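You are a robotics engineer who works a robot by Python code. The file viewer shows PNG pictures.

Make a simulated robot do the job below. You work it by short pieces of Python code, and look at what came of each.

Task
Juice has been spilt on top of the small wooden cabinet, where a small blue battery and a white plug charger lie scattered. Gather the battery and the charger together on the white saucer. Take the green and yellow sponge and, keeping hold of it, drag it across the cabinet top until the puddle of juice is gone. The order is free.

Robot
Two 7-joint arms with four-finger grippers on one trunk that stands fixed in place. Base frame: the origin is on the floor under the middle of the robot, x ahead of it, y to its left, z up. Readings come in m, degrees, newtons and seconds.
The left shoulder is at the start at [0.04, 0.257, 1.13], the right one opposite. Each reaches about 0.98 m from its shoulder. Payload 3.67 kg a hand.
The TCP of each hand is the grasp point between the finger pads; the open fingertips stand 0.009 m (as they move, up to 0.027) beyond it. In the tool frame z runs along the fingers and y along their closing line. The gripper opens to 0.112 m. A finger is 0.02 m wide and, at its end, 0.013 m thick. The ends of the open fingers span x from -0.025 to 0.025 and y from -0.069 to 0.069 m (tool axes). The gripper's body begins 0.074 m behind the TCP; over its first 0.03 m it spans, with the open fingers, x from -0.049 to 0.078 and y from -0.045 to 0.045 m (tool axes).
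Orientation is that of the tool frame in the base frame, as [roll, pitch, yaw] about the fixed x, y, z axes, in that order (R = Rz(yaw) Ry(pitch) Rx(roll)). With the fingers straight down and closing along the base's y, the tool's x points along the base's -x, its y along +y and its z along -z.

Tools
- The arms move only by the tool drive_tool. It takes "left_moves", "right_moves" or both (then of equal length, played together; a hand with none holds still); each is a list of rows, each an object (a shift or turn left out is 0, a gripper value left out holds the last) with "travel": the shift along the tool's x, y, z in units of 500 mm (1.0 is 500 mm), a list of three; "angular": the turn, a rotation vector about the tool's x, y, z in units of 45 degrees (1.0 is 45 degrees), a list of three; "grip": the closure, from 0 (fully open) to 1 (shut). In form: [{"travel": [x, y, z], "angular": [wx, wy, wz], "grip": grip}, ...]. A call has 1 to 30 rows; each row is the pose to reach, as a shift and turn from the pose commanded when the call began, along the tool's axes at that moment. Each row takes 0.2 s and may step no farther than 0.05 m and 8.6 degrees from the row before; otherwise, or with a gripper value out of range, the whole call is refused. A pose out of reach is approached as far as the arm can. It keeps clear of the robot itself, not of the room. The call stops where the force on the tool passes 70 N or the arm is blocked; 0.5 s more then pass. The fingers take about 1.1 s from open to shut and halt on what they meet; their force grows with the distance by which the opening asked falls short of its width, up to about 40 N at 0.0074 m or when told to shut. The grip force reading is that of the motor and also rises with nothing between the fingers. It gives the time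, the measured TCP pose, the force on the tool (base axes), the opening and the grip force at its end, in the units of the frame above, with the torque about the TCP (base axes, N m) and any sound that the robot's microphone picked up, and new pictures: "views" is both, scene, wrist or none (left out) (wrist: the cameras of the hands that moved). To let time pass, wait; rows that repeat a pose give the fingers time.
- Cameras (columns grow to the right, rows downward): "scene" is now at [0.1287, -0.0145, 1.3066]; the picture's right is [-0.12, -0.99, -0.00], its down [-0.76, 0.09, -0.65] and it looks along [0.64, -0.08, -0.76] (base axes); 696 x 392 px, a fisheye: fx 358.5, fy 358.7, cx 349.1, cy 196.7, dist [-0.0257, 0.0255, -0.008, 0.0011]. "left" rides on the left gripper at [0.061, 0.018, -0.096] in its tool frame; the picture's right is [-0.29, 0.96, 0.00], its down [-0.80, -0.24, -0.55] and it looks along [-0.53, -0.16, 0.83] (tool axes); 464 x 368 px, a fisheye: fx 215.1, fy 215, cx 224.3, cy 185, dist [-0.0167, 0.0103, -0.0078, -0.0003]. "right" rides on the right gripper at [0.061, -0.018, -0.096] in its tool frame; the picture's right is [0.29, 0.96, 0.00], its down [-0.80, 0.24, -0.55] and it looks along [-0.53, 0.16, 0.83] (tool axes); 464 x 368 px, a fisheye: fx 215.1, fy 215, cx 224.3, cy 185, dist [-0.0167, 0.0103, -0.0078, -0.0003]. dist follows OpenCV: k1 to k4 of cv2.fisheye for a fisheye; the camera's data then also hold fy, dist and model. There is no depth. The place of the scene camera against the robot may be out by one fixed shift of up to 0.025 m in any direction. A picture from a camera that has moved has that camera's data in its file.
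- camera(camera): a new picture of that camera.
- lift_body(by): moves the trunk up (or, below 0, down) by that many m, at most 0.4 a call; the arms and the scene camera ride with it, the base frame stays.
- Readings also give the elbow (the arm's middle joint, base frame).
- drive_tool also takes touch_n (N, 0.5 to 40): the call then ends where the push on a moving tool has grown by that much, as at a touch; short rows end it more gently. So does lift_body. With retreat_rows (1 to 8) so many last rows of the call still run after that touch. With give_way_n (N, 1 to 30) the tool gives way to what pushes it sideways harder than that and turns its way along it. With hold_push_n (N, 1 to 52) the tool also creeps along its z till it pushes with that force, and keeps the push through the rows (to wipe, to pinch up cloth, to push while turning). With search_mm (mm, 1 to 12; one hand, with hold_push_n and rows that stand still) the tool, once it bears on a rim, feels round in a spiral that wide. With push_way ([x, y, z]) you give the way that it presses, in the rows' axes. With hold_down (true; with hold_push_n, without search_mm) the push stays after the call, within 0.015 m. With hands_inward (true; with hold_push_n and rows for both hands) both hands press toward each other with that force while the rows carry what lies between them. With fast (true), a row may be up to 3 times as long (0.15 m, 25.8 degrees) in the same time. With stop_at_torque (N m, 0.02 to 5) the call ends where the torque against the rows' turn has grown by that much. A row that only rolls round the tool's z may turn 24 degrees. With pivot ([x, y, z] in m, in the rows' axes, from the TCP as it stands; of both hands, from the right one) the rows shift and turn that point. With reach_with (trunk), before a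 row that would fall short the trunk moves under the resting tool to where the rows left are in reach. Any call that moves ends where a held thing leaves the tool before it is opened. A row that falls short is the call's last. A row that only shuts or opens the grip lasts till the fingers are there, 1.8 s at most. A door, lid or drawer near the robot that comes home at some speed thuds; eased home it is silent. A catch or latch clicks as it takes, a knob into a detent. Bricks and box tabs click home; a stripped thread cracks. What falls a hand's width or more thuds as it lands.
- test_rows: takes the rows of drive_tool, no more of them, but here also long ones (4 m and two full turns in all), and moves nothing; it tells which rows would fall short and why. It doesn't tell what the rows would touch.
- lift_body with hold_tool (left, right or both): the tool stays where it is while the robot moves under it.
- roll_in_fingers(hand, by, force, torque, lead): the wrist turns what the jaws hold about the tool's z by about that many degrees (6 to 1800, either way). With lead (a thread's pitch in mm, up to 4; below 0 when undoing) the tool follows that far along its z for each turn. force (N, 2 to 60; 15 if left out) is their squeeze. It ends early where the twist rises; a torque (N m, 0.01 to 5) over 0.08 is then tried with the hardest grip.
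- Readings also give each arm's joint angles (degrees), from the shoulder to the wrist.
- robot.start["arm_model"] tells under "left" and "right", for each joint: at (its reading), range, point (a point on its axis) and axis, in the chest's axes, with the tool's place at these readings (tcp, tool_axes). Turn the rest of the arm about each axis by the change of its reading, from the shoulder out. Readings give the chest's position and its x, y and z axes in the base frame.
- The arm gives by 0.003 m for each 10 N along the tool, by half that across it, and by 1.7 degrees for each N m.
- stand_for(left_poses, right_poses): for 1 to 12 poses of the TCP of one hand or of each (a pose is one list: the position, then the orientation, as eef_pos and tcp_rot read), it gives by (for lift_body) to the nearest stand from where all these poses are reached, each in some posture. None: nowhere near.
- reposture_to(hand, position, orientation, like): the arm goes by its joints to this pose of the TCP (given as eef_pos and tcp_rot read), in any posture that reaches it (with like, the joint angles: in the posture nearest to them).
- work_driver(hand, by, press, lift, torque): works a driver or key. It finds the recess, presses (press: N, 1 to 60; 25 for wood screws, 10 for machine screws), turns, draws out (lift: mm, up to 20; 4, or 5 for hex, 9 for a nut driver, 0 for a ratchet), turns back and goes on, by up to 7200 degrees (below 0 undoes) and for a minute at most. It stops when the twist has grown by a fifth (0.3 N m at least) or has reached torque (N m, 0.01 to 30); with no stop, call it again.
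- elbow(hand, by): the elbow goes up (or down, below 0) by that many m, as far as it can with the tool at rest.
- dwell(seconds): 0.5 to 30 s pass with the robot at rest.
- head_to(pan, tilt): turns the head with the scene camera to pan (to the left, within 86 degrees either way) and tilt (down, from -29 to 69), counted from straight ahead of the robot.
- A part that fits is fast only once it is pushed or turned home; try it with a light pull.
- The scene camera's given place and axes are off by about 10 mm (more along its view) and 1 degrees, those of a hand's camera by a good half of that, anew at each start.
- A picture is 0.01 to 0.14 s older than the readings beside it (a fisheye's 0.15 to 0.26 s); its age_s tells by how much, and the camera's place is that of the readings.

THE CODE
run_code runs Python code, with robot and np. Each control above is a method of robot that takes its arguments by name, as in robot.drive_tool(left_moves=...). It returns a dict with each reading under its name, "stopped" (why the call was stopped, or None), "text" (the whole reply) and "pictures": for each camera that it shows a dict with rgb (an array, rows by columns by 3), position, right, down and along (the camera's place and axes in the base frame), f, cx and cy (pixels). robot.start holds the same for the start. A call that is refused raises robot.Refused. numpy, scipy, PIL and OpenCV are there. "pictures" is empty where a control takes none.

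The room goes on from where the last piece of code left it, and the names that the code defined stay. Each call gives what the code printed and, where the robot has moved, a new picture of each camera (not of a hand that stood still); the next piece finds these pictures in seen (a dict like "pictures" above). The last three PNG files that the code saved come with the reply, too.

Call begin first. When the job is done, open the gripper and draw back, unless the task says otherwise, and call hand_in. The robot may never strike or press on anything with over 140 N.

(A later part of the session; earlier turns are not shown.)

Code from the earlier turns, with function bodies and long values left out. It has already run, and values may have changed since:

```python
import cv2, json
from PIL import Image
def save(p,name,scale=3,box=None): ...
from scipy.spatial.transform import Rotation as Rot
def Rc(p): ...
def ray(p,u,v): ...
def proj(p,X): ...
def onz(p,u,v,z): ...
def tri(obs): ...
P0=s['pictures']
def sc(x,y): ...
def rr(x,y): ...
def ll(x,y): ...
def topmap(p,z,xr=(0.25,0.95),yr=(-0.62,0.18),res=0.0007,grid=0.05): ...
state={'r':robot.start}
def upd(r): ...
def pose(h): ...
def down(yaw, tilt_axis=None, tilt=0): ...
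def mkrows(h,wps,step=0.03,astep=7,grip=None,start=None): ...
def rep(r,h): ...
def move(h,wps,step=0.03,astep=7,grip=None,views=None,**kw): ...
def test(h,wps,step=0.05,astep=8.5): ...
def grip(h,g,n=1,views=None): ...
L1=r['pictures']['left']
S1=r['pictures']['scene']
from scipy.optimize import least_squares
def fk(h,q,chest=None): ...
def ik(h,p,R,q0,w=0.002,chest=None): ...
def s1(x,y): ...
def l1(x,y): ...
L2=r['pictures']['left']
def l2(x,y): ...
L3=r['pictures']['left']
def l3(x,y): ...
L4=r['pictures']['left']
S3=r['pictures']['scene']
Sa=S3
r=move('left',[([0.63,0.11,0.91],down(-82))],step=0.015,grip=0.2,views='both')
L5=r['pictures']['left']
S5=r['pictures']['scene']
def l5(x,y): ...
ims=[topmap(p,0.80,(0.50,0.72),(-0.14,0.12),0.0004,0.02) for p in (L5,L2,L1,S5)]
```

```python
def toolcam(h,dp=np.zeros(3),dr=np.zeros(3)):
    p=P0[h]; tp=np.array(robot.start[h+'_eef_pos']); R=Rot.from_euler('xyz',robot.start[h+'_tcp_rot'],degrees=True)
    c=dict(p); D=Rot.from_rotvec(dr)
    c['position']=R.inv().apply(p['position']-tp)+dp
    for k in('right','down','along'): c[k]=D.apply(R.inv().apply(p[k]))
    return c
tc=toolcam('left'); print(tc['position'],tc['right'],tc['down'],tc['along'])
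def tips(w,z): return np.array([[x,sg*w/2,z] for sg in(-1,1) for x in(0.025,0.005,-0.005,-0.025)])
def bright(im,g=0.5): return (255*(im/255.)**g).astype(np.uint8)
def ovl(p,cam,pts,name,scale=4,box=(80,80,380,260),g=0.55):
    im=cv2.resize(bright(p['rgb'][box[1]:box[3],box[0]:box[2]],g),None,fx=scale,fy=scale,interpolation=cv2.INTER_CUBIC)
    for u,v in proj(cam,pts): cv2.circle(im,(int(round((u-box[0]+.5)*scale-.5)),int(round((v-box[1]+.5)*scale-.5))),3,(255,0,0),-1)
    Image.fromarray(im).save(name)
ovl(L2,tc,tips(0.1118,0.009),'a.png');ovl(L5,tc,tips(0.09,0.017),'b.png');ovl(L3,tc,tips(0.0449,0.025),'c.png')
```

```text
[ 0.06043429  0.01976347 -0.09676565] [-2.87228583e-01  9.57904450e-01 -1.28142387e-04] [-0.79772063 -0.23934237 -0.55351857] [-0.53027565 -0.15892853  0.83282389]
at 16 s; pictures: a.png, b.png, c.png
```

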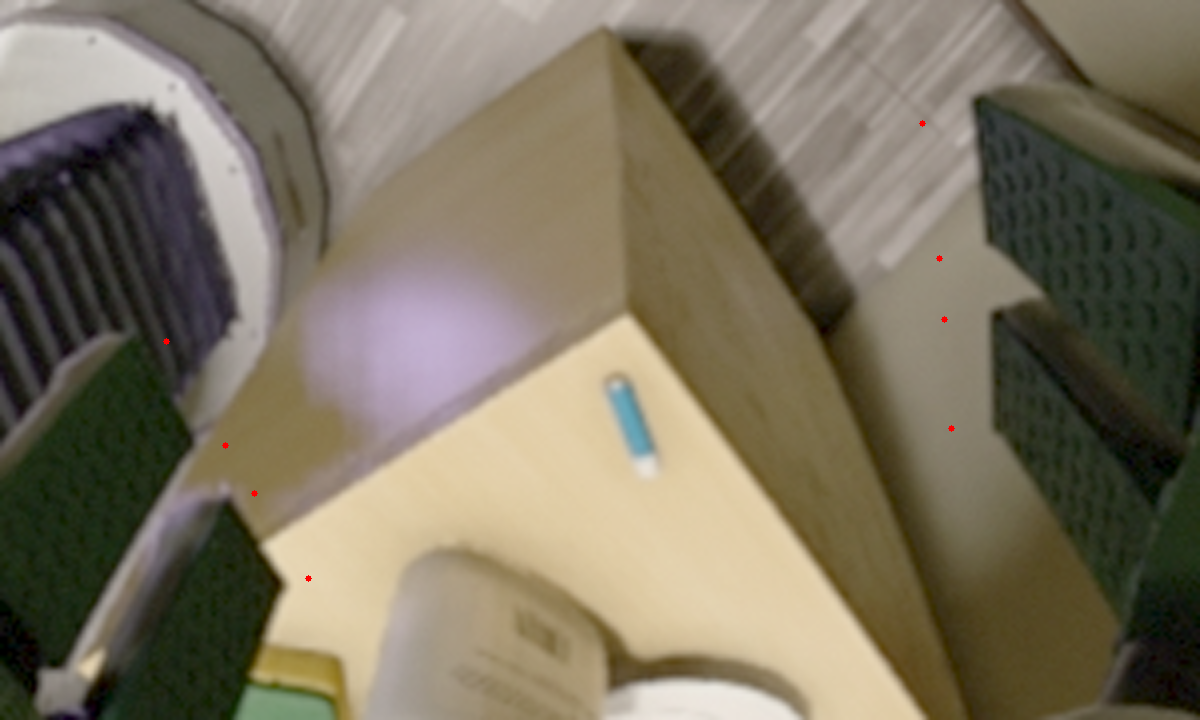

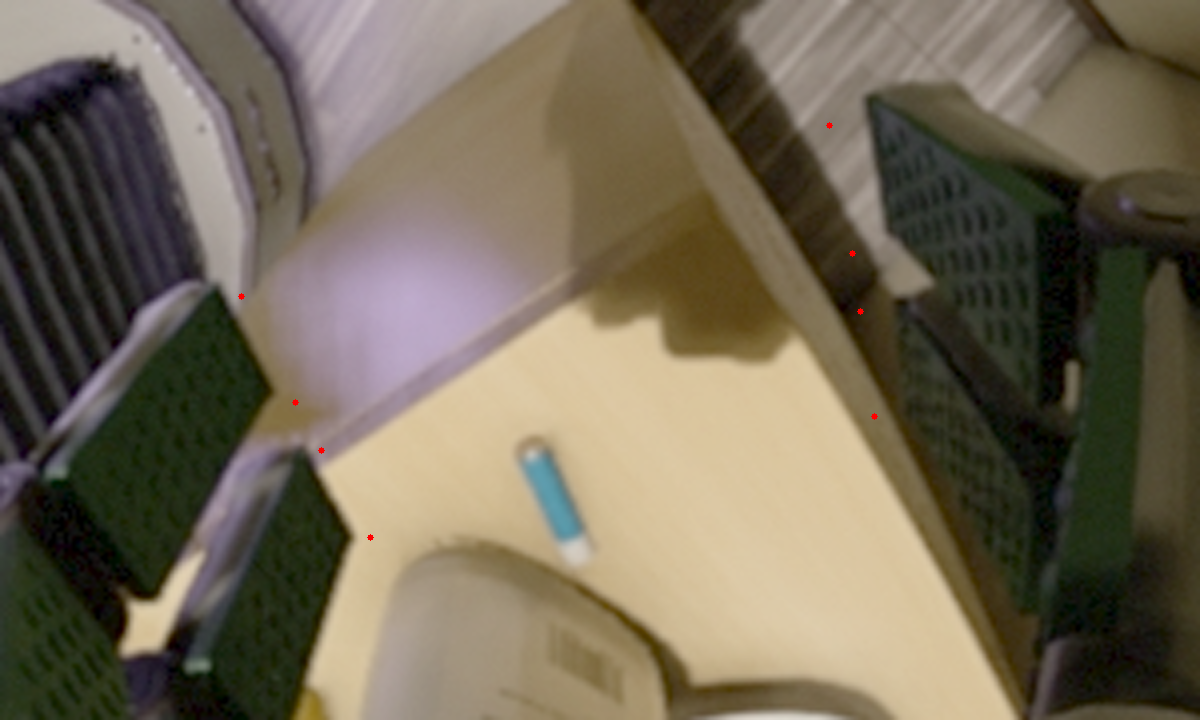

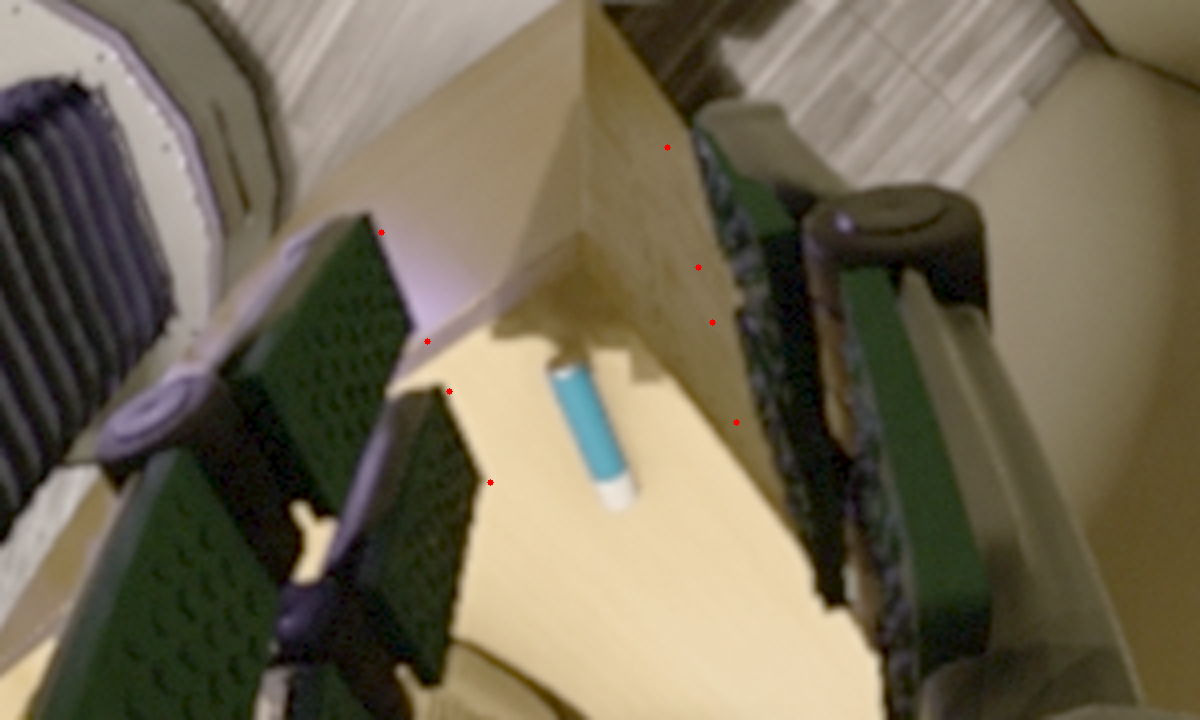

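```python
def px4(x,y): return (80+(x+.5)/4-.5,80+(y+.5)/4-.5)
tipobs={0.1118:[(133,336),(193,440),(229,500),(285,586),(976,99),(987,240),(993,316),(993,425)],
0.09:[(217,284),(273,390),(303,450),(352,538),(867,97),(886,236),(896,302),None],
0.0449:[(368,213),(414,326),(441,388),(483,482),(693,128),None,(737,312),None]}
def corr(p,h,dp,dr):
    # p nominal camera in base; returns corrected camera
    tc=toolcam(h); Rt=Rc(p)@Rc(tc).T   # tool axes in base
    tcc=toolcam(h,dp,dr); c=dict(p)
    c['position']=np.array(p['position'])+Rt@dp
    for k in('right','down','along'): c[k]=Rt@tcc[k]
    return c
def l4(x,y): return (L4,(x+.5)/3-.5,(y+.5)/3-.5)
feats={'lc':[ll(831,471),l1(1110,772),(L2,)+px4(628,313),(L3,)+px4(583,230),l4(665,318),(L5,)+px4(706,190)],
'batA':[ll(799,478),l1(1047,775),(L2,)+px4(616,381),(L3,)+px4(567,364)],
'batB':[ll(739,499),l1(948,822),(L2,)+px4(648,472),(L3,)+px4(620,503)],
'floorc':[l1(1148,365),(L2,)+px4(606,29),l3(677,232),l4(672,210),l5(698,224)],
'room':[ll(762,578),l1(1220,935),l3(1078,281),l4(1082,262),l5(1085,274)],
'near':[ll(405,64),l1(355,100),l3(197,787)],
}
names=list(feats); X0=np.array([tri(feats[n])[0] for n in names])
def res(x,usetips=True):
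    dp,dr=x[:3],x[3:6]; zs={0.1118:x[8],0.09:x[6],0.0449:x[7]}; o=[]
    tcc=toolcam('left',dp,dr)
    if usetips:
      for w,ob in tipobs.items():
        uv=proj(tcc,tips(w,zs[w]))
        for a,b in zip(uv,ob):
            if b: o+=list(a-np.array(px4(*b)))
    for n,X in zip(names,x[9:].reshape(-1,3)):
        for p,u,v in feats[n]: o+=list(proj(corr(p,'left',dp,dr),X)[0]-[u,v])
    o+=list(dp/0.008*0.5)+list(dr/0.012*0.5)+[(x[8]-0.009)/0.0005]
    return np.array(o)
for ut in (False,True):
    so=least_squares(res,np.r_[np.zeros(6),0.017,0.025,0.009,X0.ravel()],args=(ut,),loss='soft_l1',x_scale=0.01)
    print(so.x[:3].round(4),np.degrees(so.x[3:6]).round(2),so.x[6:9].round(4),np.sqrt(np.mean(so.fun**2)))
    for n,X in zip(names,so.x[9:].reshape(-1,3)): print(' ',n,X.round(4))
print(so.fun.round(1))
CAL={'left':(so.x[:3].copy(),so.x[3:6].copy())}
```

```text
[-0.0051 -0.0004  0.0037] [ 0.62 -0.12 -0.58] [0.1813 0.1476 0.009 ] 0.8673790700096595
  lc [0.6636 0.0931 0.7956]
  batA [0.6558 0.0688 0.8109]
  batB [0.6629 0.026  0.8104]
  floorc [0.6609 0.0865 0.0364]
  room [ 1.2753 -0.0073  0.0762]
  near [ 0.323  -0.0836  0.8058]
[-0.0063 -0.0029  0.0112] [ 0.41 -0.05 -0.69] [0.0179 0.025  0.009 ] 0.9313224702587086
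  lc [0.6621 0.0924 0.7905]
  batA [0.6546 0.0687 0.8051]
  batB [0.6618 0.0262 0.8046]
  floorc [0.6619 0.0865 0.0232]
  room [ 1.2719 -0.0048  0.0752]
  near [ 0.3238 -0.0848  0.7975]
[-0.7 -2.1  0.6  0.8 -0.5 -1.1  0.4  0.6 -0.6 -0.6  0.   1.8 -0.6 -0.2
 -0.2  2.4 -0.4 -1.9  0.3  0.7 -0.1 -1.   0.9  0.7 -0.  -0.5  0.5  0.4
 -0.1  0.1  0.1 -0.9  1.2  1.3  0.4 -0.3  0.7  1.2 -1.4 -2.2 -0.9  0.8
  0.  -1.2  1.1 -1.8 -0.3 -2.8  0.7  2.5 -0.7 -0.7  3.5  2.   0.1 -0.9
  0.   0.7 -0.3  0.3  0.3 -0.1  0.1  0.1 -0.  -0.  -0.3  0.4  0.2 -0.3
 -0.5  0.  -1.2 -0.2 -0.4  0.1  0.8 -0.5  0.6  0.2 -0.2  0.8  0.4  0.3
 -1.7 -0.6  0.5  0.4 -0.3  0.1 -0.3 -0.2  0.1  0.6 -0.2 -0.3 -0.4 -0.2
  0.7  0.3 -0.  -0.5 -0. ]
at 16 s; pictures: none, as the robot has not moved
```

```python
def C(p,h='left'): return corr(p,h,*CAL[h])
def CO(o,h='left'): return (C(o[0],h),o[1],o[2])
for z in (0.80,0.805):
    a=onz(*CO(l5(641,578)),z);b=onz(*CO(l5(677,660)),z);print(z,a.round(4),b.round(4),np.linalg.norm(a-b))
rim=[ll(386,548),ll(400,500),ll(430,477),ll(475,470),ll(505,477),ll(410,605),ll(445,632),ll(480,643),
 l2(740,750),l2(790,755),l2(835,775),l2(850,802),l2(830,838),l2(780,860),l2(730,865),
 l3(740,822),l3(820,830),l3(869,872),l3(845,912),
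 l5(830,775),l5(890,788),l5(920,822),l5(890,868),l5(830,897),l5(770,906)]
rimC=[CO(o) for o in rim]
so=least_squares(lambda x:[np.linalg.norm(onz(*o,x[2])[:2]-x[:2])-x[3] for o in rimC],[0.66,-0.16,0.81,0.075]);print('rim',so.x.round(4),np.abs(so.fun).max())
well=[ll(445,550),ll(470,520),ll(470,582),l2(745,774),l2(791,796),l2(740,823),l2(700,797),l3(735,843),l3(795,866),l3(735,898),l3(673,872),l5(800,800),l5(846,822),l5(780,859)]
wellC=[CO(o) for o in well]
so=least_squares(lambda x:[np.linalg.norm(onz(*o,x[2])[:2]-x[:2])-x[3] for o in wellC],[0.66,-0.16,0.80,0.03]);print('well',so.x.round(4),np.abs(so.fun).max())
def lean(az,t):
    # fingers point toward azimuth az, t degrees from straight down; camera (tool x) on top
    u=np.array([np.cos(np.radians(az)),np.sin(np.radians(az)),0]);Z=np.array([0,0,1.]);t=np.radians(t)
    z=u*np.sin(t)-Z*np.cos(t);x=u*np.cos(t)+Z*np.sin(t)
    return Rot.from_matrix(np.array([x,np.cross(z,x),z]).T)
CORN=np.array([-0.025,0,0.0265])
def tcp_for(c,R): return np.array(c,float)-R.apply(CORN)
q0=[104,29,-109,84,-76,79,-30]
for dz in (0,-0.1,-0.18):
  ch=np.array(state['r']['chest position'])+[0,0,dz]
  for c,az in (([0.606,0.022,0.797],-84),([0.67,-0.145,0.803],-110),([0.67,-0.145,0.803],-118)):
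    R=lean(az,65);q,e=ik('left',tcp_for(c,R),R,q0,chest=ch);print(dz,c,az,q.round(),round(e,3),fk('left',q,ch)[2][[3,5]].round(3).tolist())
```

```text
0.8 [0.6043 0.0282 0.8   ] [ 0.6118 -0.0156  0.8   ] 0.04444688798449738
0.805 [0.6051 0.0318 0.805 ] [ 0.6124 -0.0109  0.805 ] 0.04331407271640909
rim [ 0.6565 -0.1604  0.8165  0.0747] 0.003688105966306157
well [ 0.6578 -0.1574  0.8045  0.0324] 0.002757848026563446
0 [0.606, 0.022, 0.797] -84 [ 61.  45. -78.  89. -47.  41. -76.] 0.001 [[0.279, 0.483, 1.003], [0.584, 0.235, 0.924]]
0 [0.67, -0.145, 0.803] -110 [  73.  -10.  -76.   10.  -44.   83. -102.] 0.255 [[0.368, 0.164, 1.037], [0.739, 0.057, 0.932]]
0 [0.67, -0.145, 0.803] -118 [  74.  -10.  -80.   10.  -42.   88. -105.] 1.975 [[0.368, 0.162, 1.041], [0.74, 0.053, 0.939]]
-0.1 [0.606, 0.022, 0.797] -84 [ 71.  49. -80.  95. -47.  43. -65.] 0.001 [[0.284, 0.5, 0.953], [0.584, 0.235, 0.924]]
-0.1 [0.67, -0.145, 0.803] -110 [ 77.   1. -75.  33. -44.  79. -88.] 0.002 [[0.385, 0.234, 0.96], [0.743, 0.056, 0.93]]
-0.1 [0.67, -0.145, 0.803] -118 [ 81. -11. -76.  10. -42.  93. -99.] 0.841 [[0.376, 0.16, 0.984], [0.758, 0.048, 0.932]]
-0.18 [0.606, 0.022, 0.797] -84 [ 79.  50. -80.  98. -46.  45. -58.] 0.001 [[0.288, 0.505, 0.909], [0.584, 0.235, 0.924]]
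-0.18 [0.67, -0.145, 0.803] -110 [ 83.   3. -74.  38. -43.  80. -81.] 0.002 [[0.391, 0.247, 0.914], [0.743, 0.056, 0.93]]
-0.18 [0.67, -0.145, 0.803] -118 [ 87. -11. -75.  10. -41.  96. -93.] 0.461 [[0.379, 0.159, 0.941], [0.764, 0.047, 0.931]]
at 16 s; pictures: none, as the robot has not moved
```

```python
r=move('left',[([0.62,0.20,0.93],None),([0.58,0.28,0.95],None)])
r=move('left',[(None,down(-172))],astep=12)
r=move('left',[(None,down(96))],astep=12,grip=0.78)
R=lean(-84,65)
test('left',[([0.585,0.20,0.92],R)])
r=move('left',[([0.585,0.20,0.92],R)],astep=6)
r=upd(robot.lift_body(by=-0.14,hold_tool='both')); rep(r,'left'); rep(r,'right'); print(r['chest position'])
```

```text
t 18.5 stop None | left [0.5787, 0.2781, 0.9497] [179.9, 0.3, 97.8] F [0.4, 0.3, -1.0] w 0.09 gf 0.1 elbow [0.2564, 0.5224, 1.2081] q [112.6, 54.2, -112.4, 99.5, -77.8, 83.8, 140.0]
  extra {"left joints allow a turn about the tool's z of": [310.0, -30.0]}
t 20.6 stop None | left [0.5796, 0.2804, 0.95] [-179.9, 0.1, 7.7] F [0.2, 0.2, 0.5] w 0.09 gf 0.0 elbow [0.2572, 0.5227, 1.1984] q [110.3, 54.4, -109.1, 98.9, -78.9, 85.9, 49.9]
  extra {"left joints allow a turn about the tool's z of": [220.0, -120.0]}
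t 22.7 stop None | left [0.5799, 0.2808, 0.9484] [179.9, 0.1, -84.0] F [0.4, 0.5, -0.2] w 0.0242 gf 0.0 elbow [0.2607, 0.5275, 1.1868] q [107.1, 55.2, -105.2, 99.1, -80.8, 87.4, -41.6]
  extra {"left joints allow a turn about the tool's z of": [130.0, -210.0]}
every row is in reach
t 26.0 stop None | left [0.5869, 0.1995, 0.9209] [179.9, -64.9, -83.5] F [0.4, -0.6, 0.9] w 0.0242 gf 0.1 elbow [0.2037, 0.5671, 1.0891] q [75.0, 66.7, -87.0, 96.1, -30.9, 53.1, -83.9]
  extra {"left joints allow a turn about the tool's z of": [90.0, -280.0]}
t 28.7 stop None | left [0.5861, 0.2006, 0.9215] [180.0, -64.9, -83.6] F [-0.4, 0.0, 0.3] w 0.0242 gf 0.0 elbow [0.2005, 0.5717, 0.9916] q [89.3, 68.4, -85.5, 98.6, -31.9, 59.4, -68.9]
t 28.7 stop None | right [0.4967, -0.4235, 1.0334] [180.0, -0.1, -179.8] F [1.0, 1.0, 0.6] w 0.1115 gf 0.1 elbow [0.1128, -0.5399, 1.1856] q [-13.0, 123.7, 28.8, 96.3, 124.3, -97.6, 21.1]
[0.0043, -0.0008, 0.9897]
at 29 s; pictures: scene, left
```

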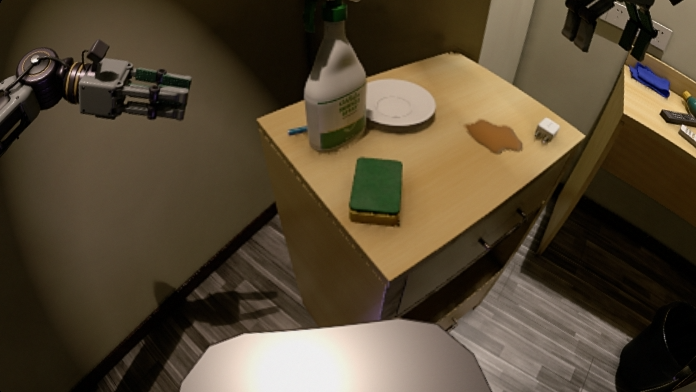

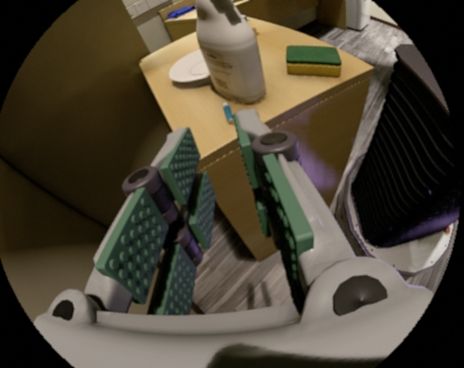

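```python
RB=lean(-84,65)
def corner(h='left'):
    p,R=pose(h); return p+R.apply(CORN)
r=move('left',[(tcp_for([0.645,0.10,0.84],RB),RB),(tcp_for([0.65,0.045,0.815],RB),RB)],step=0.015,views='both'); print(corner())
L6=r['pictures']['left']; save(L6,'l3.png',3)
r=move('left',[(tcp_for([0.65,0.045,0.783],RB),RB)],step=0.002,touch_n=3,views='both'); print(corner())
L7=r['pictures']['left']; save(L7,'l4.png',3); save(r['pictures']['scene'],'s3.png',4,(100,0,400,200))
r=upd(robot.dwell(seconds=0.6)); rep(r,'left'); print(corner())
```

```text
t 31.8 stop None | left [0.6481, 0.0572, 0.8473] [179.5, -65.3, -83.7] F [0.6, 0.1, -0.1] w 0.0242 gf 0.0 elbow [0.3033, 0.4969, 0.9648] q [84.9, 47.4, -89.0, 88.0, -34.9, 47.1, -69.6]
  extra {"left joints allow a turn about the tool's z of": [110.0, -280.0]}
[0.64936559 0.04362905 0.81351424]
t 34.3 stop stopped in row 10 (left hand): the force on the tool changed by as much as was asked; the commanded pose now lies on the row's line, as far along as the tool got | left [0.6491, 0.0569, 0.8332] [179.9, -65.2, -84.1] F [-0.6, -0.4, 2.0] w 0.0242 gf 0.0 elbow [0.3001, 0.4928, 0.9609] q [83.5, 47.1, -88.9, 87.6, -35.1, 46.6, -70.7]
  extra {"left joints allow a turn about the tool's z of": [110.0, -280.0], 'stopped in row 10 (left hand)': "the force on the tool changed by as much as was asked; the commanded pose now lies on the row's line, as far along as the tool got"}
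[0.65044886 0.04339736 0.7993901 ]
t 34.9 stop None | left [0.6491, 0.0569, 0.8332] [179.9, -65.1, -84.1] F [0.7, 0.6, 1.9] w 0.0242 gf 0.1 elbow [0.3001, 0.4928, 0.9609] q [83.5, 47.1, -88.9, 87.7, -35.2, 46.6, -70.7]
[0.6504428  0.04345608 0.79936647]
at 35 s; pictures: scene, left, l3.png, l4.png, s3.png
```

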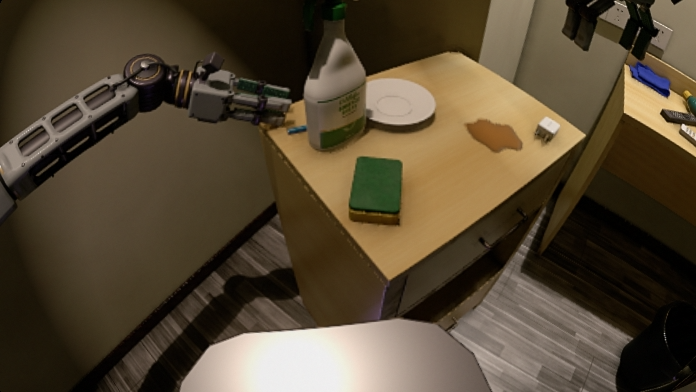

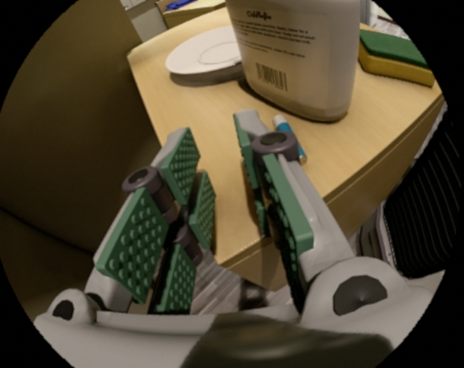

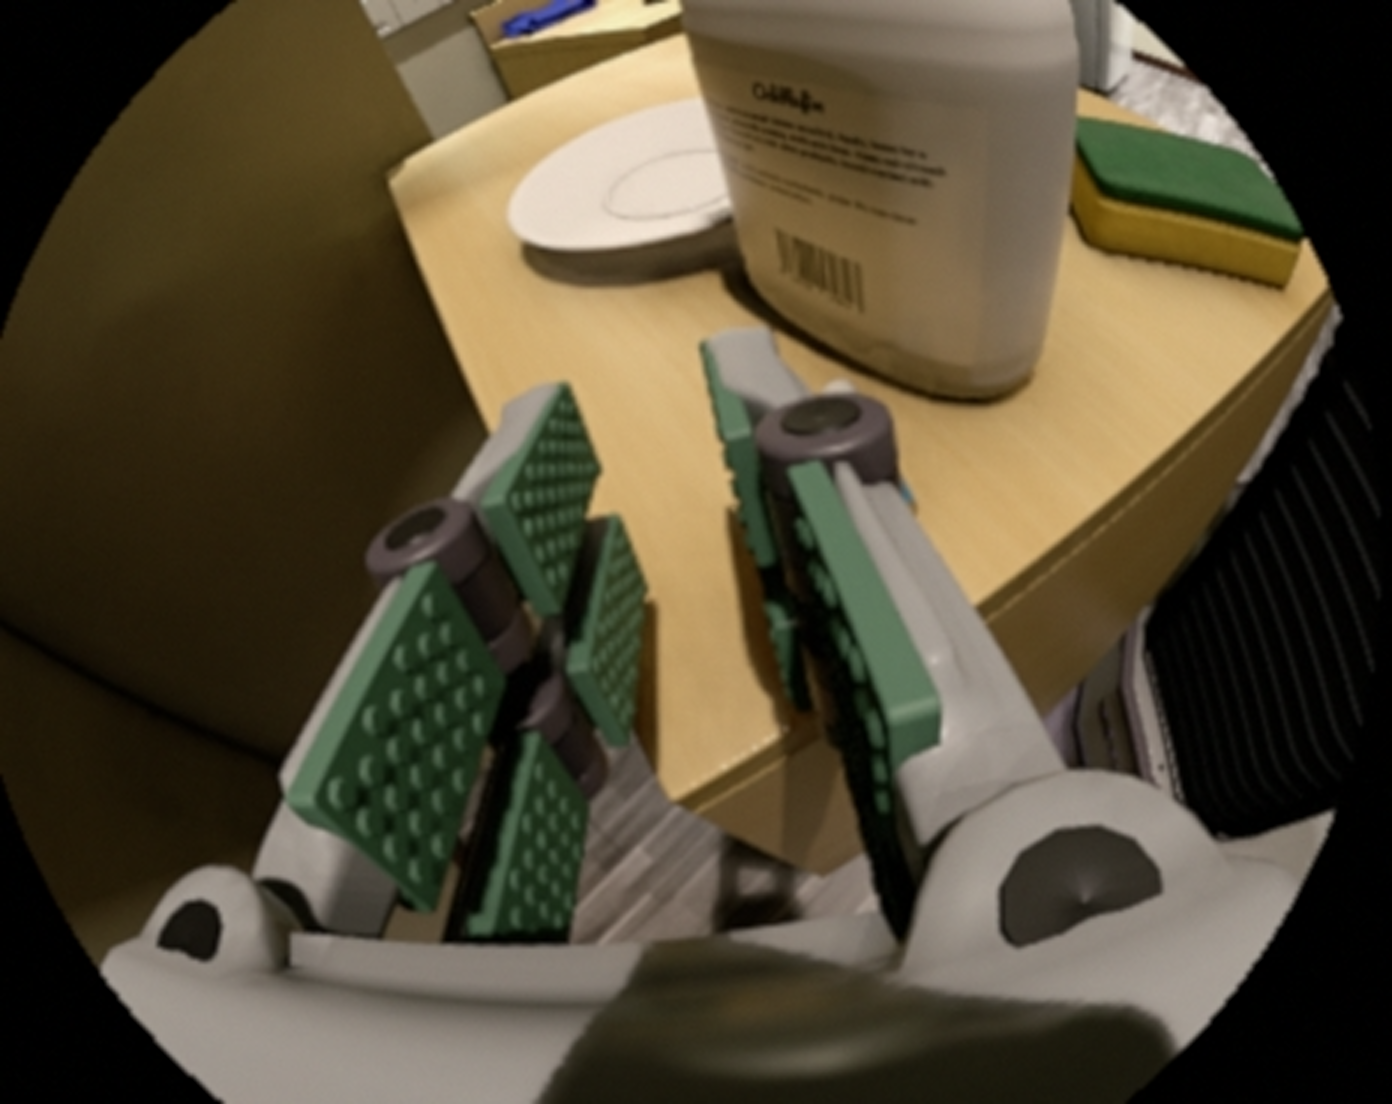

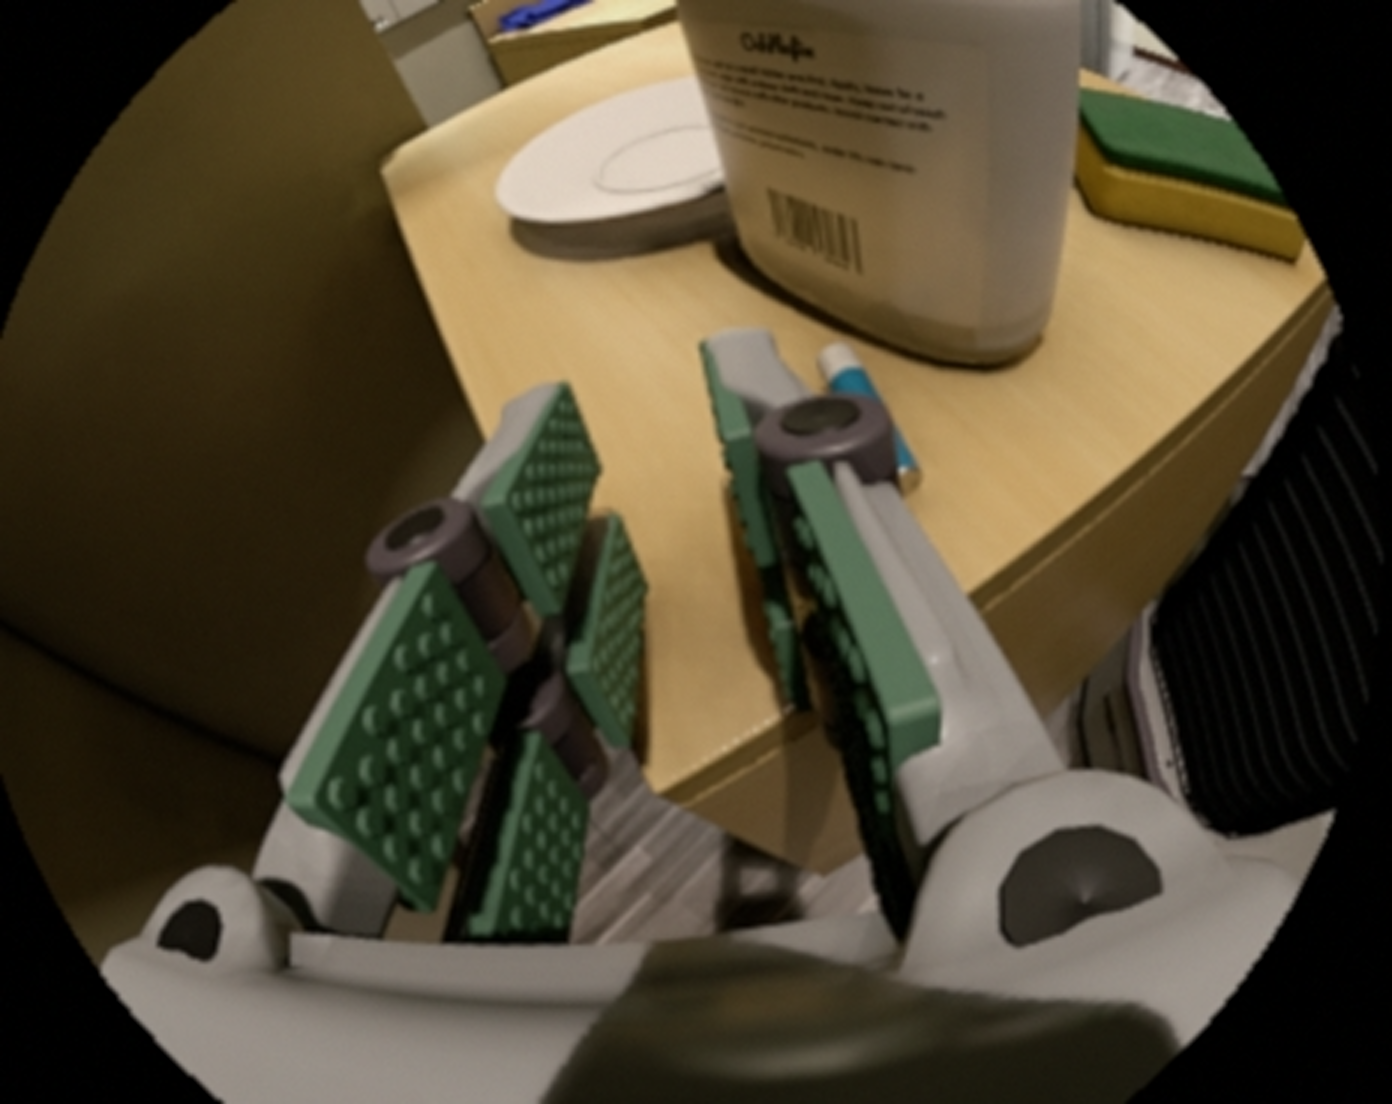

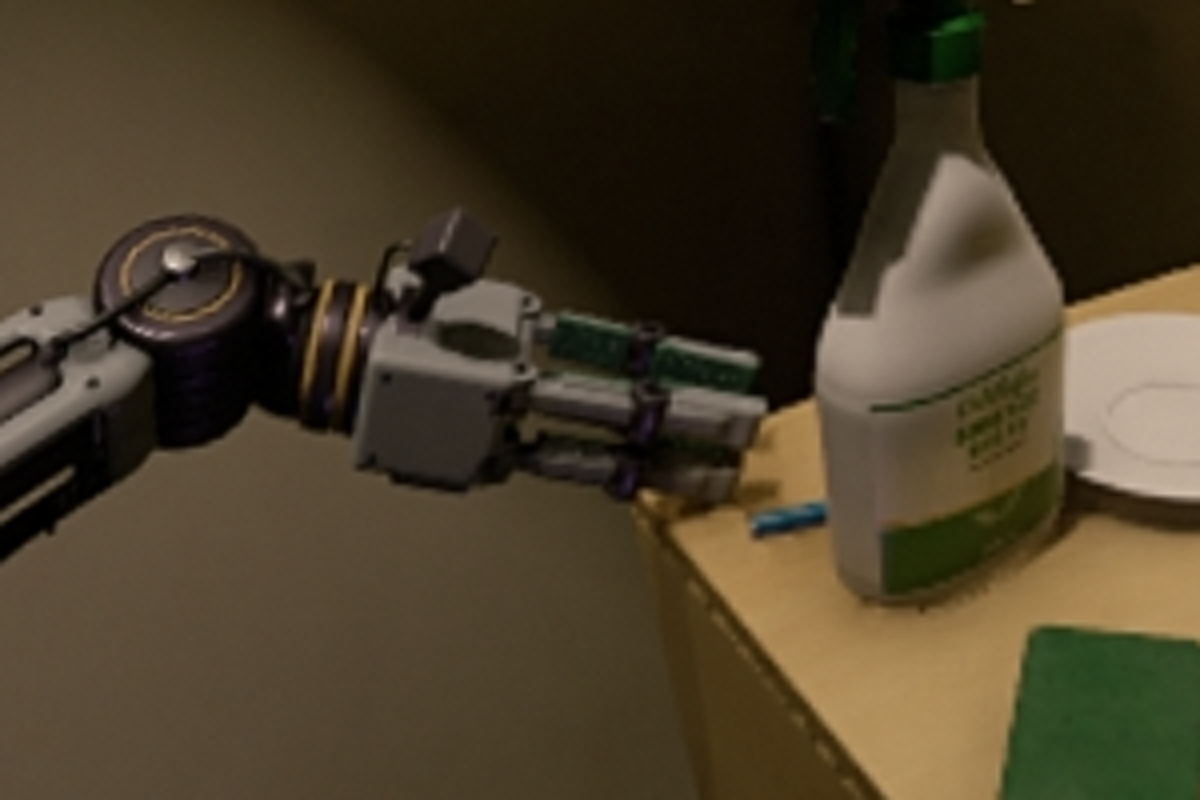

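```python
ZT=0.7995
def l7(x,y): return (L7,(x+.5)/3-.5,(y+.5)/3-.5)
print(onz(*CO(l7(908,478)),0.805),onz(*CO(l7(832,350)),0.808))
RB=lean(-83,65)
r=move('left',[(tcp_for([0.648,0.05,0.815],RB),RB),(tcp_for([0.602,0.05,0.815],RB),RB),(tcp_for([0.603,0.045,0.806],RB),RB)],step=0.01,views='both'); print(corner())
L8=r['pictures']['left']; save(L8,'l3.png',5,(130,50,350,270)); save(r['pictures']['scene'],'s3.png',6,(200,20,400,180))
```

```text
[0.60482094 0.02808458 0.805     ] [ 0.61491718 -0.01261763  0.808     ]
t 37.1 stop None | left [0.6005, 0.0579, 0.8409] [-179.5, -64.9, -83.3] F [-0.4, -0.2, -0.1] w 0.0242 gf 0.1 elbow [0.2706, 0.5229, 0.9671] q [84.4, 54.0, -89.8, 100.0, -38.7, 41.1, -65.2]
  extra {"left joints allow a turn about the tool's z of": [120.0, -280.0]}
[0.60229209 0.04462676 0.80701992]
at 37 s; pictures: scene, left, l3.png, s3.png
```

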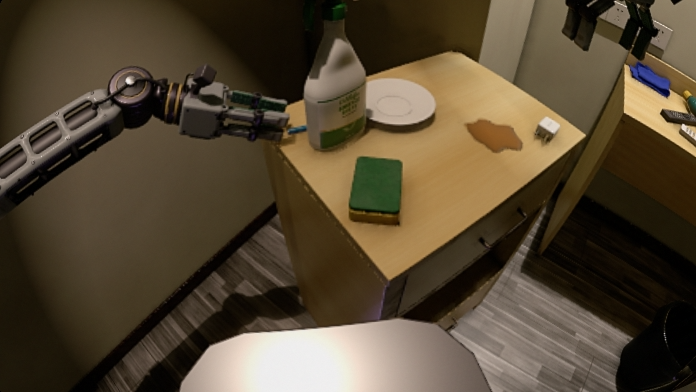

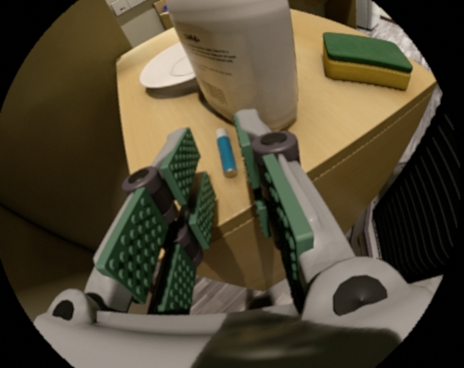

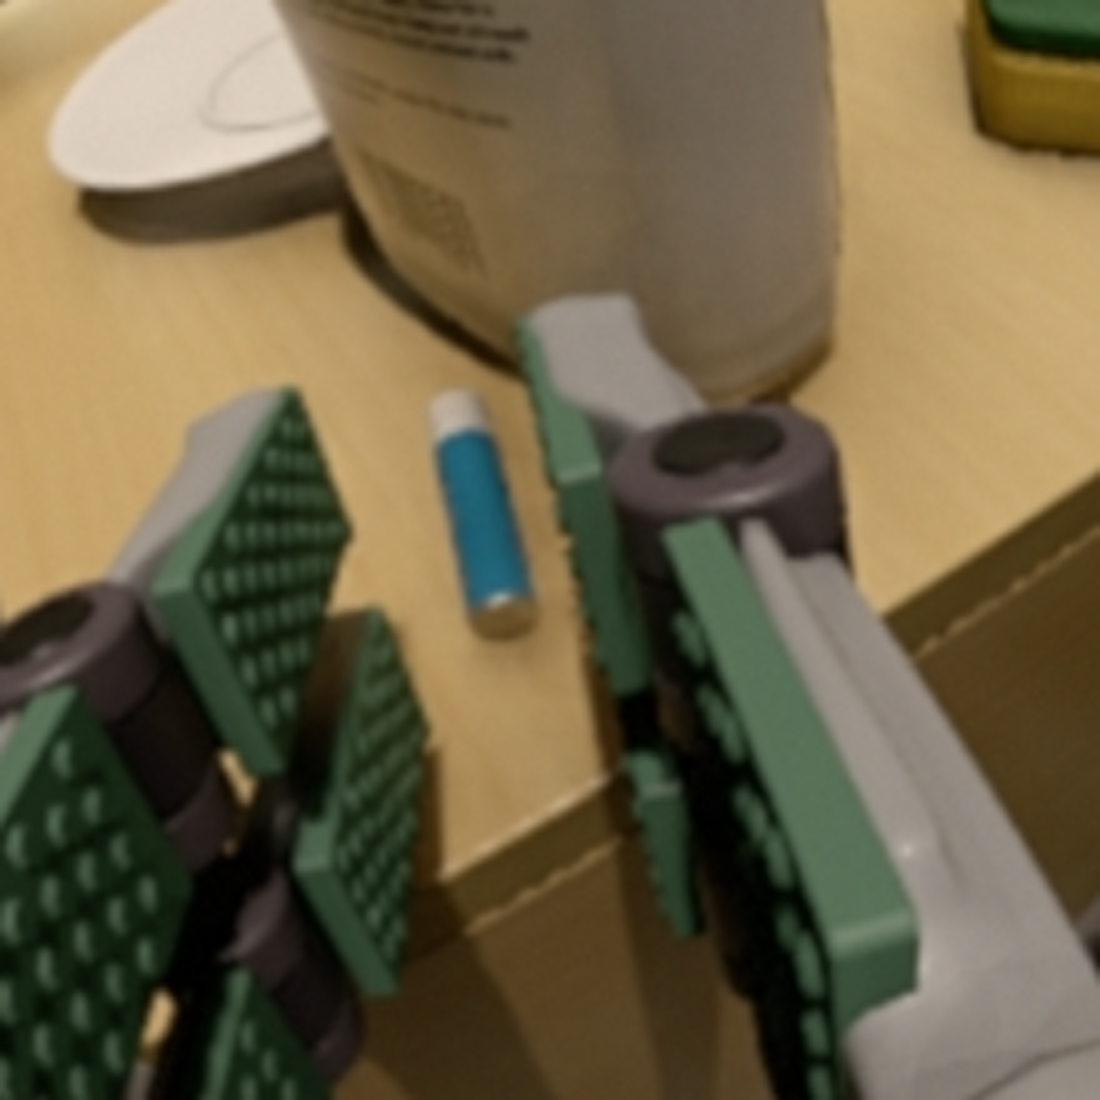

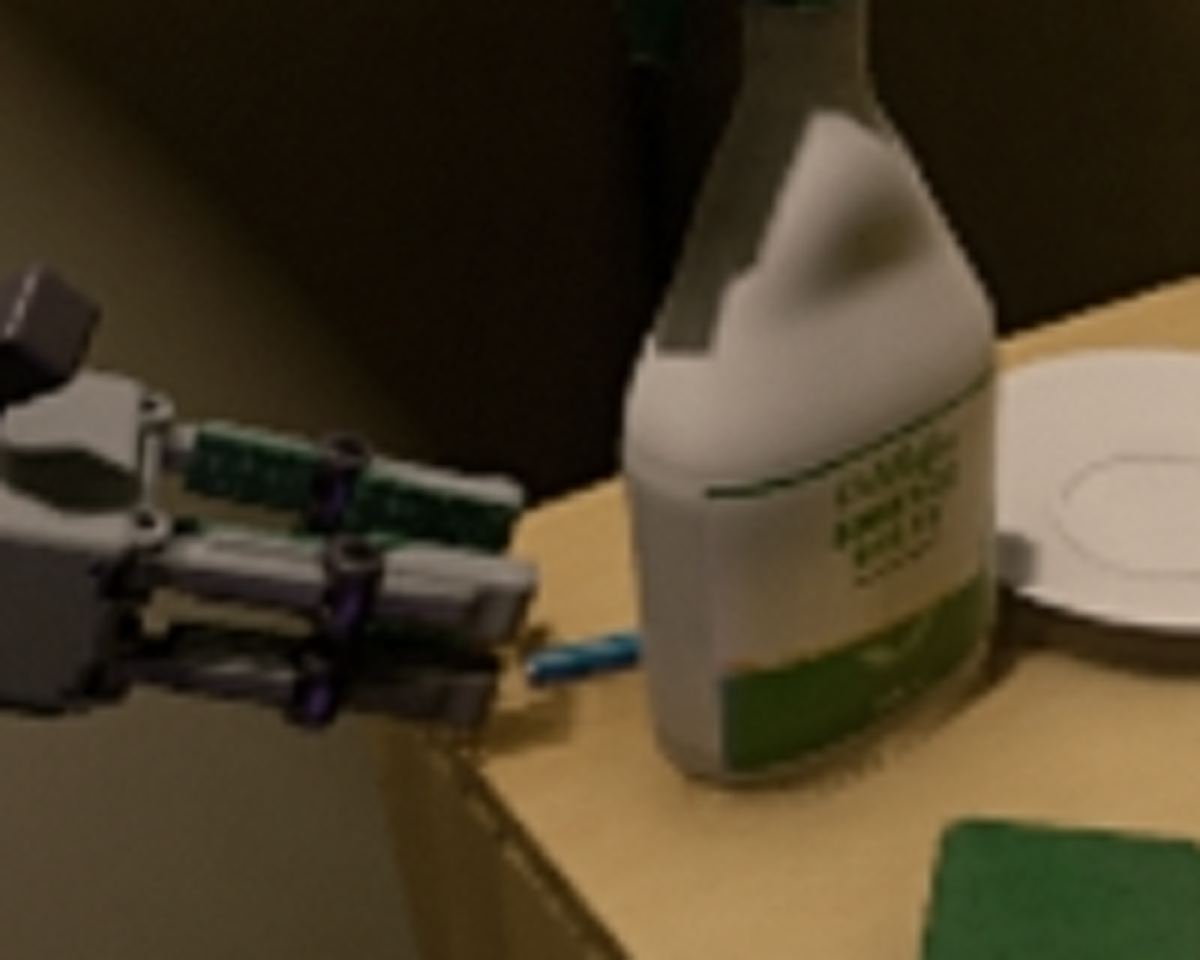

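```python
def l8(x,y): return (L8,130+(x+.5)/5-.5,50+(y+.5)/5-.5)
A=onz(*CO(l8(503,617)),0.8047);B=onz(*CO(l8(457,395)),0.809);print(A,B)
p,R=pose('left');print('tip seen',onz(*CO(l8(428,735)),corner()[2]),'tip model',p+R.apply([-0.025,-0.0121,0.0265]))
print('bottle base',[onz(*CO(l8(*a)),0.80).round(4) for a in [(520,372),(740,405),(800,385),(450,325)]])
u=np.array([np.cos(np.radians(-81)),np.sin(np.radians(-81)),0])
g=A+u*0.008; g[2]=ZT+0.003
r=move('left',[(tcp_for(g,RB),RB)],step=0.003,touch_n=2.5,views='both'); print(corner())
L9=r['pictures']['left']; save(L9,'l3.png',5,(130,50,350,270)); save(r['pictures']['scene'],'s3.png',6,(200,20,400,180))
```

```text
[0.60845846 0.02769808 0.8047    ] [ 0.61476922 -0.01352484  0.809     ]
tip seen [0.61809568 0.04618922 0.80701992] tip model [0.61429784 0.04613339 0.80706472]
bottle base [array([ 0.6062, -0.026 ,  0.8   ]), array([ 0.5703, -0.0103,  0.8   ]), array([ 0.5599, -0.013 ,  0.8   ]), array([ 0.6192, -0.0422,  0.8   ])]
t 39.4 stop None | left [0.6086, 0.0342, 0.8358] [-179.5, -64.8, -83.2] F [0.9, 0.3, 0.4] w 0.0242 gf 0.0 elbow [0.2879, 0.5085, 0.9645] q [84.3, 50.5, -90.1, 98.1, -39.8, 39.5, -64.0]
  extra {"left joints allow a turn about the tool's z of": [120.0, -280.0]}
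[0.61040825 0.02098865 0.8018966 ]
at 39 s; pictures: scene, left, l3.png, s3.png
```

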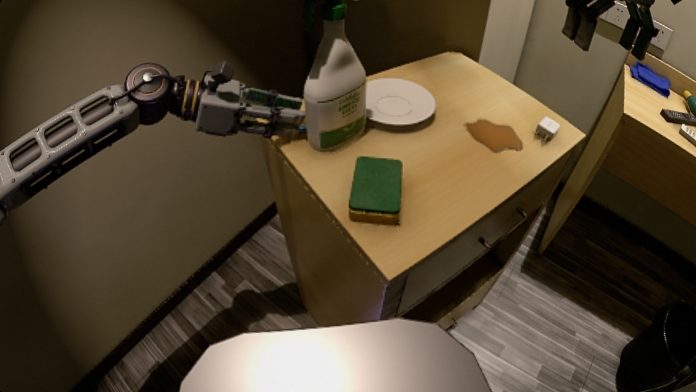

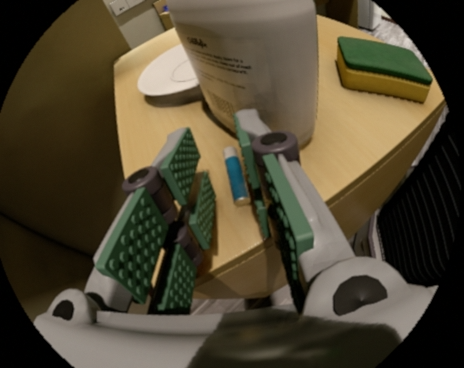

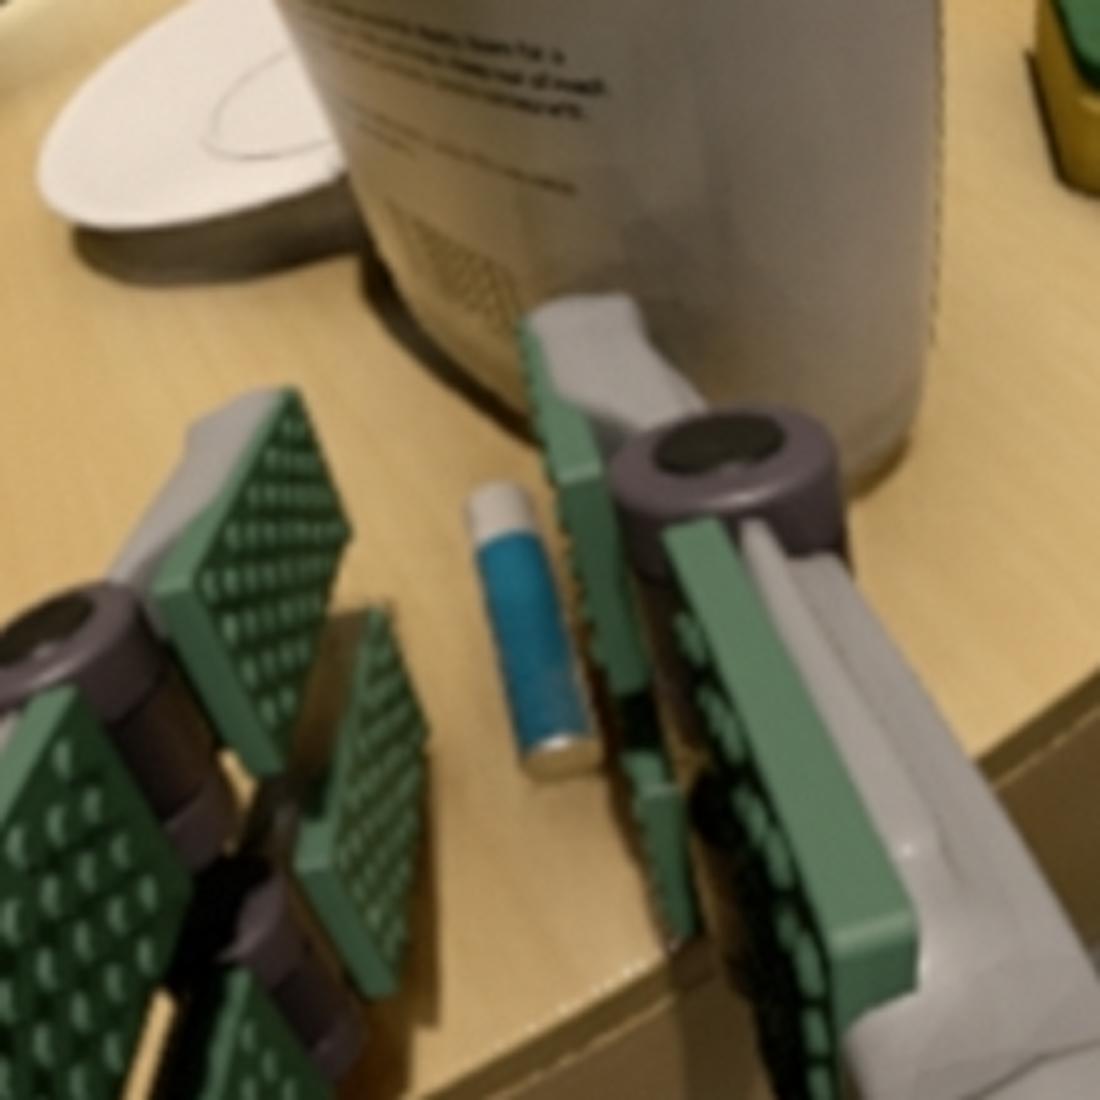

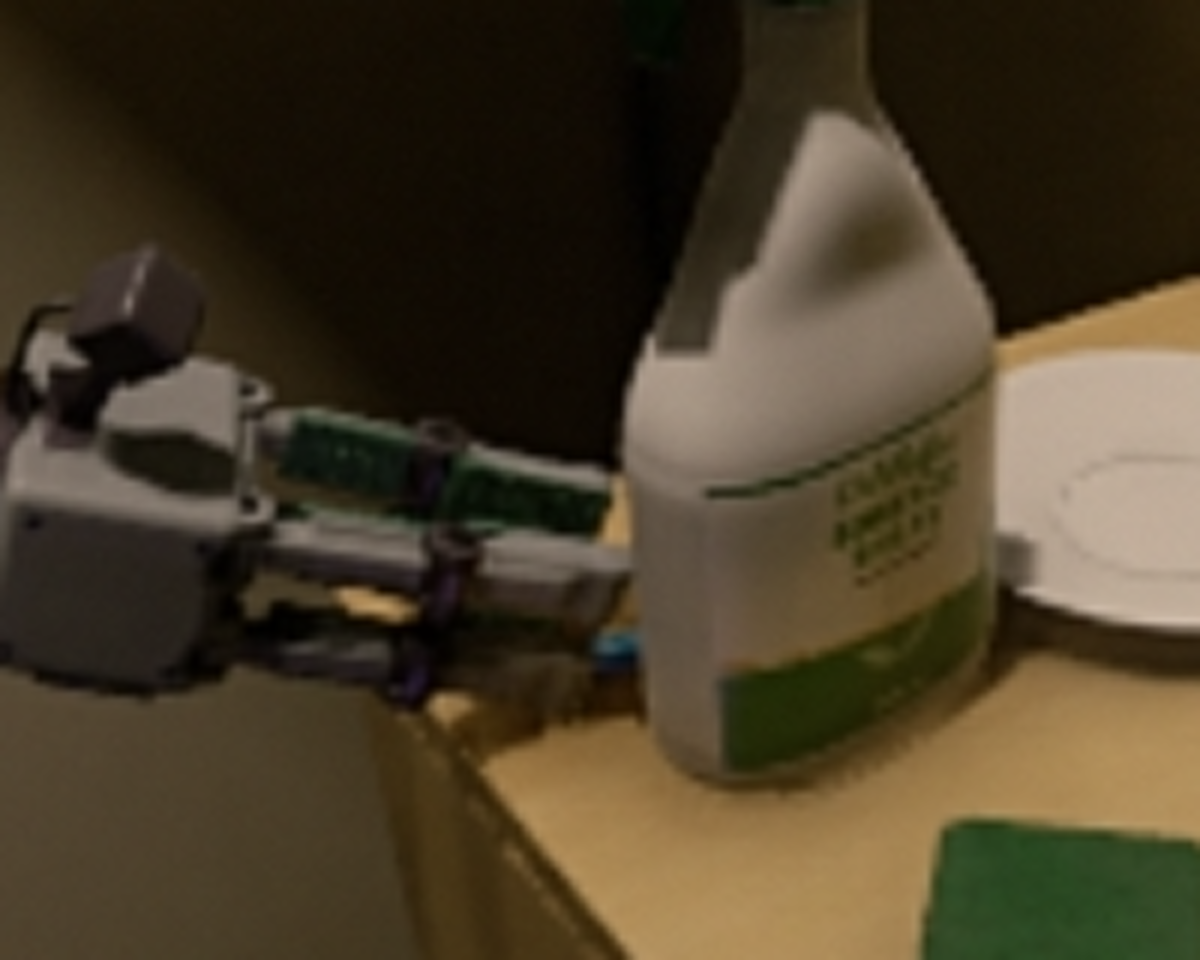

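```python
c=corner(); g=c+u*0.004+[-0.002,0,0]; g[2]=ZT+0.0008
r=move('left',[(tcp_for(g,RB),RB)],step=0.0015,touch_n=2.5); print(corner())
r=upd(robot.drive_tool(left_moves=[{'grip':x} for x in (0.83,0.87,0.90,0.93,0.96,0.96)],views='both')); rep(r,'left'); print(corner())
L9=r['pictures']['left']; save(L9,'l3.png',5,(130,50,350,270)); save(r['pictures']['scene'],'s3.png',6,(200,20,400,180))
```

```text
t 40.4 stop None | left [0.6061, 0.0298, 0.8344] [-179.9, -65.4, -83.4] F [0.7, -0.1, 0.1] w 0.0242 gf 0.1 elbow [0.2911, 0.5057, 0.9612] q [83.7, 50.0, -89.8, 97.9, -39.4, 39.5, -64.6]
  extra {"left joints allow a turn about the tool's z of": [120.0, -280.0]}
[0.60771917 0.01620833 0.80063767]
t 42.2 stop None | left [0.6064, 0.0299, 0.8347] [179.4, -65.2, -82.9] F [1.3, 0.0, -0.8] w 0.0106 gf 23.3 elbow [0.2904, 0.5058, 0.9606] q [83.9, 49.9, -89.9, 97.8, -39.4, 39.7, -64.2]
  extra {"left joints allow a turn about the tool's z of": [120.0, -280.0]}
[0.60780171 0.01640126 0.80089069]
at 42 s; pictures: scene, left, l3.png, s3.png
```

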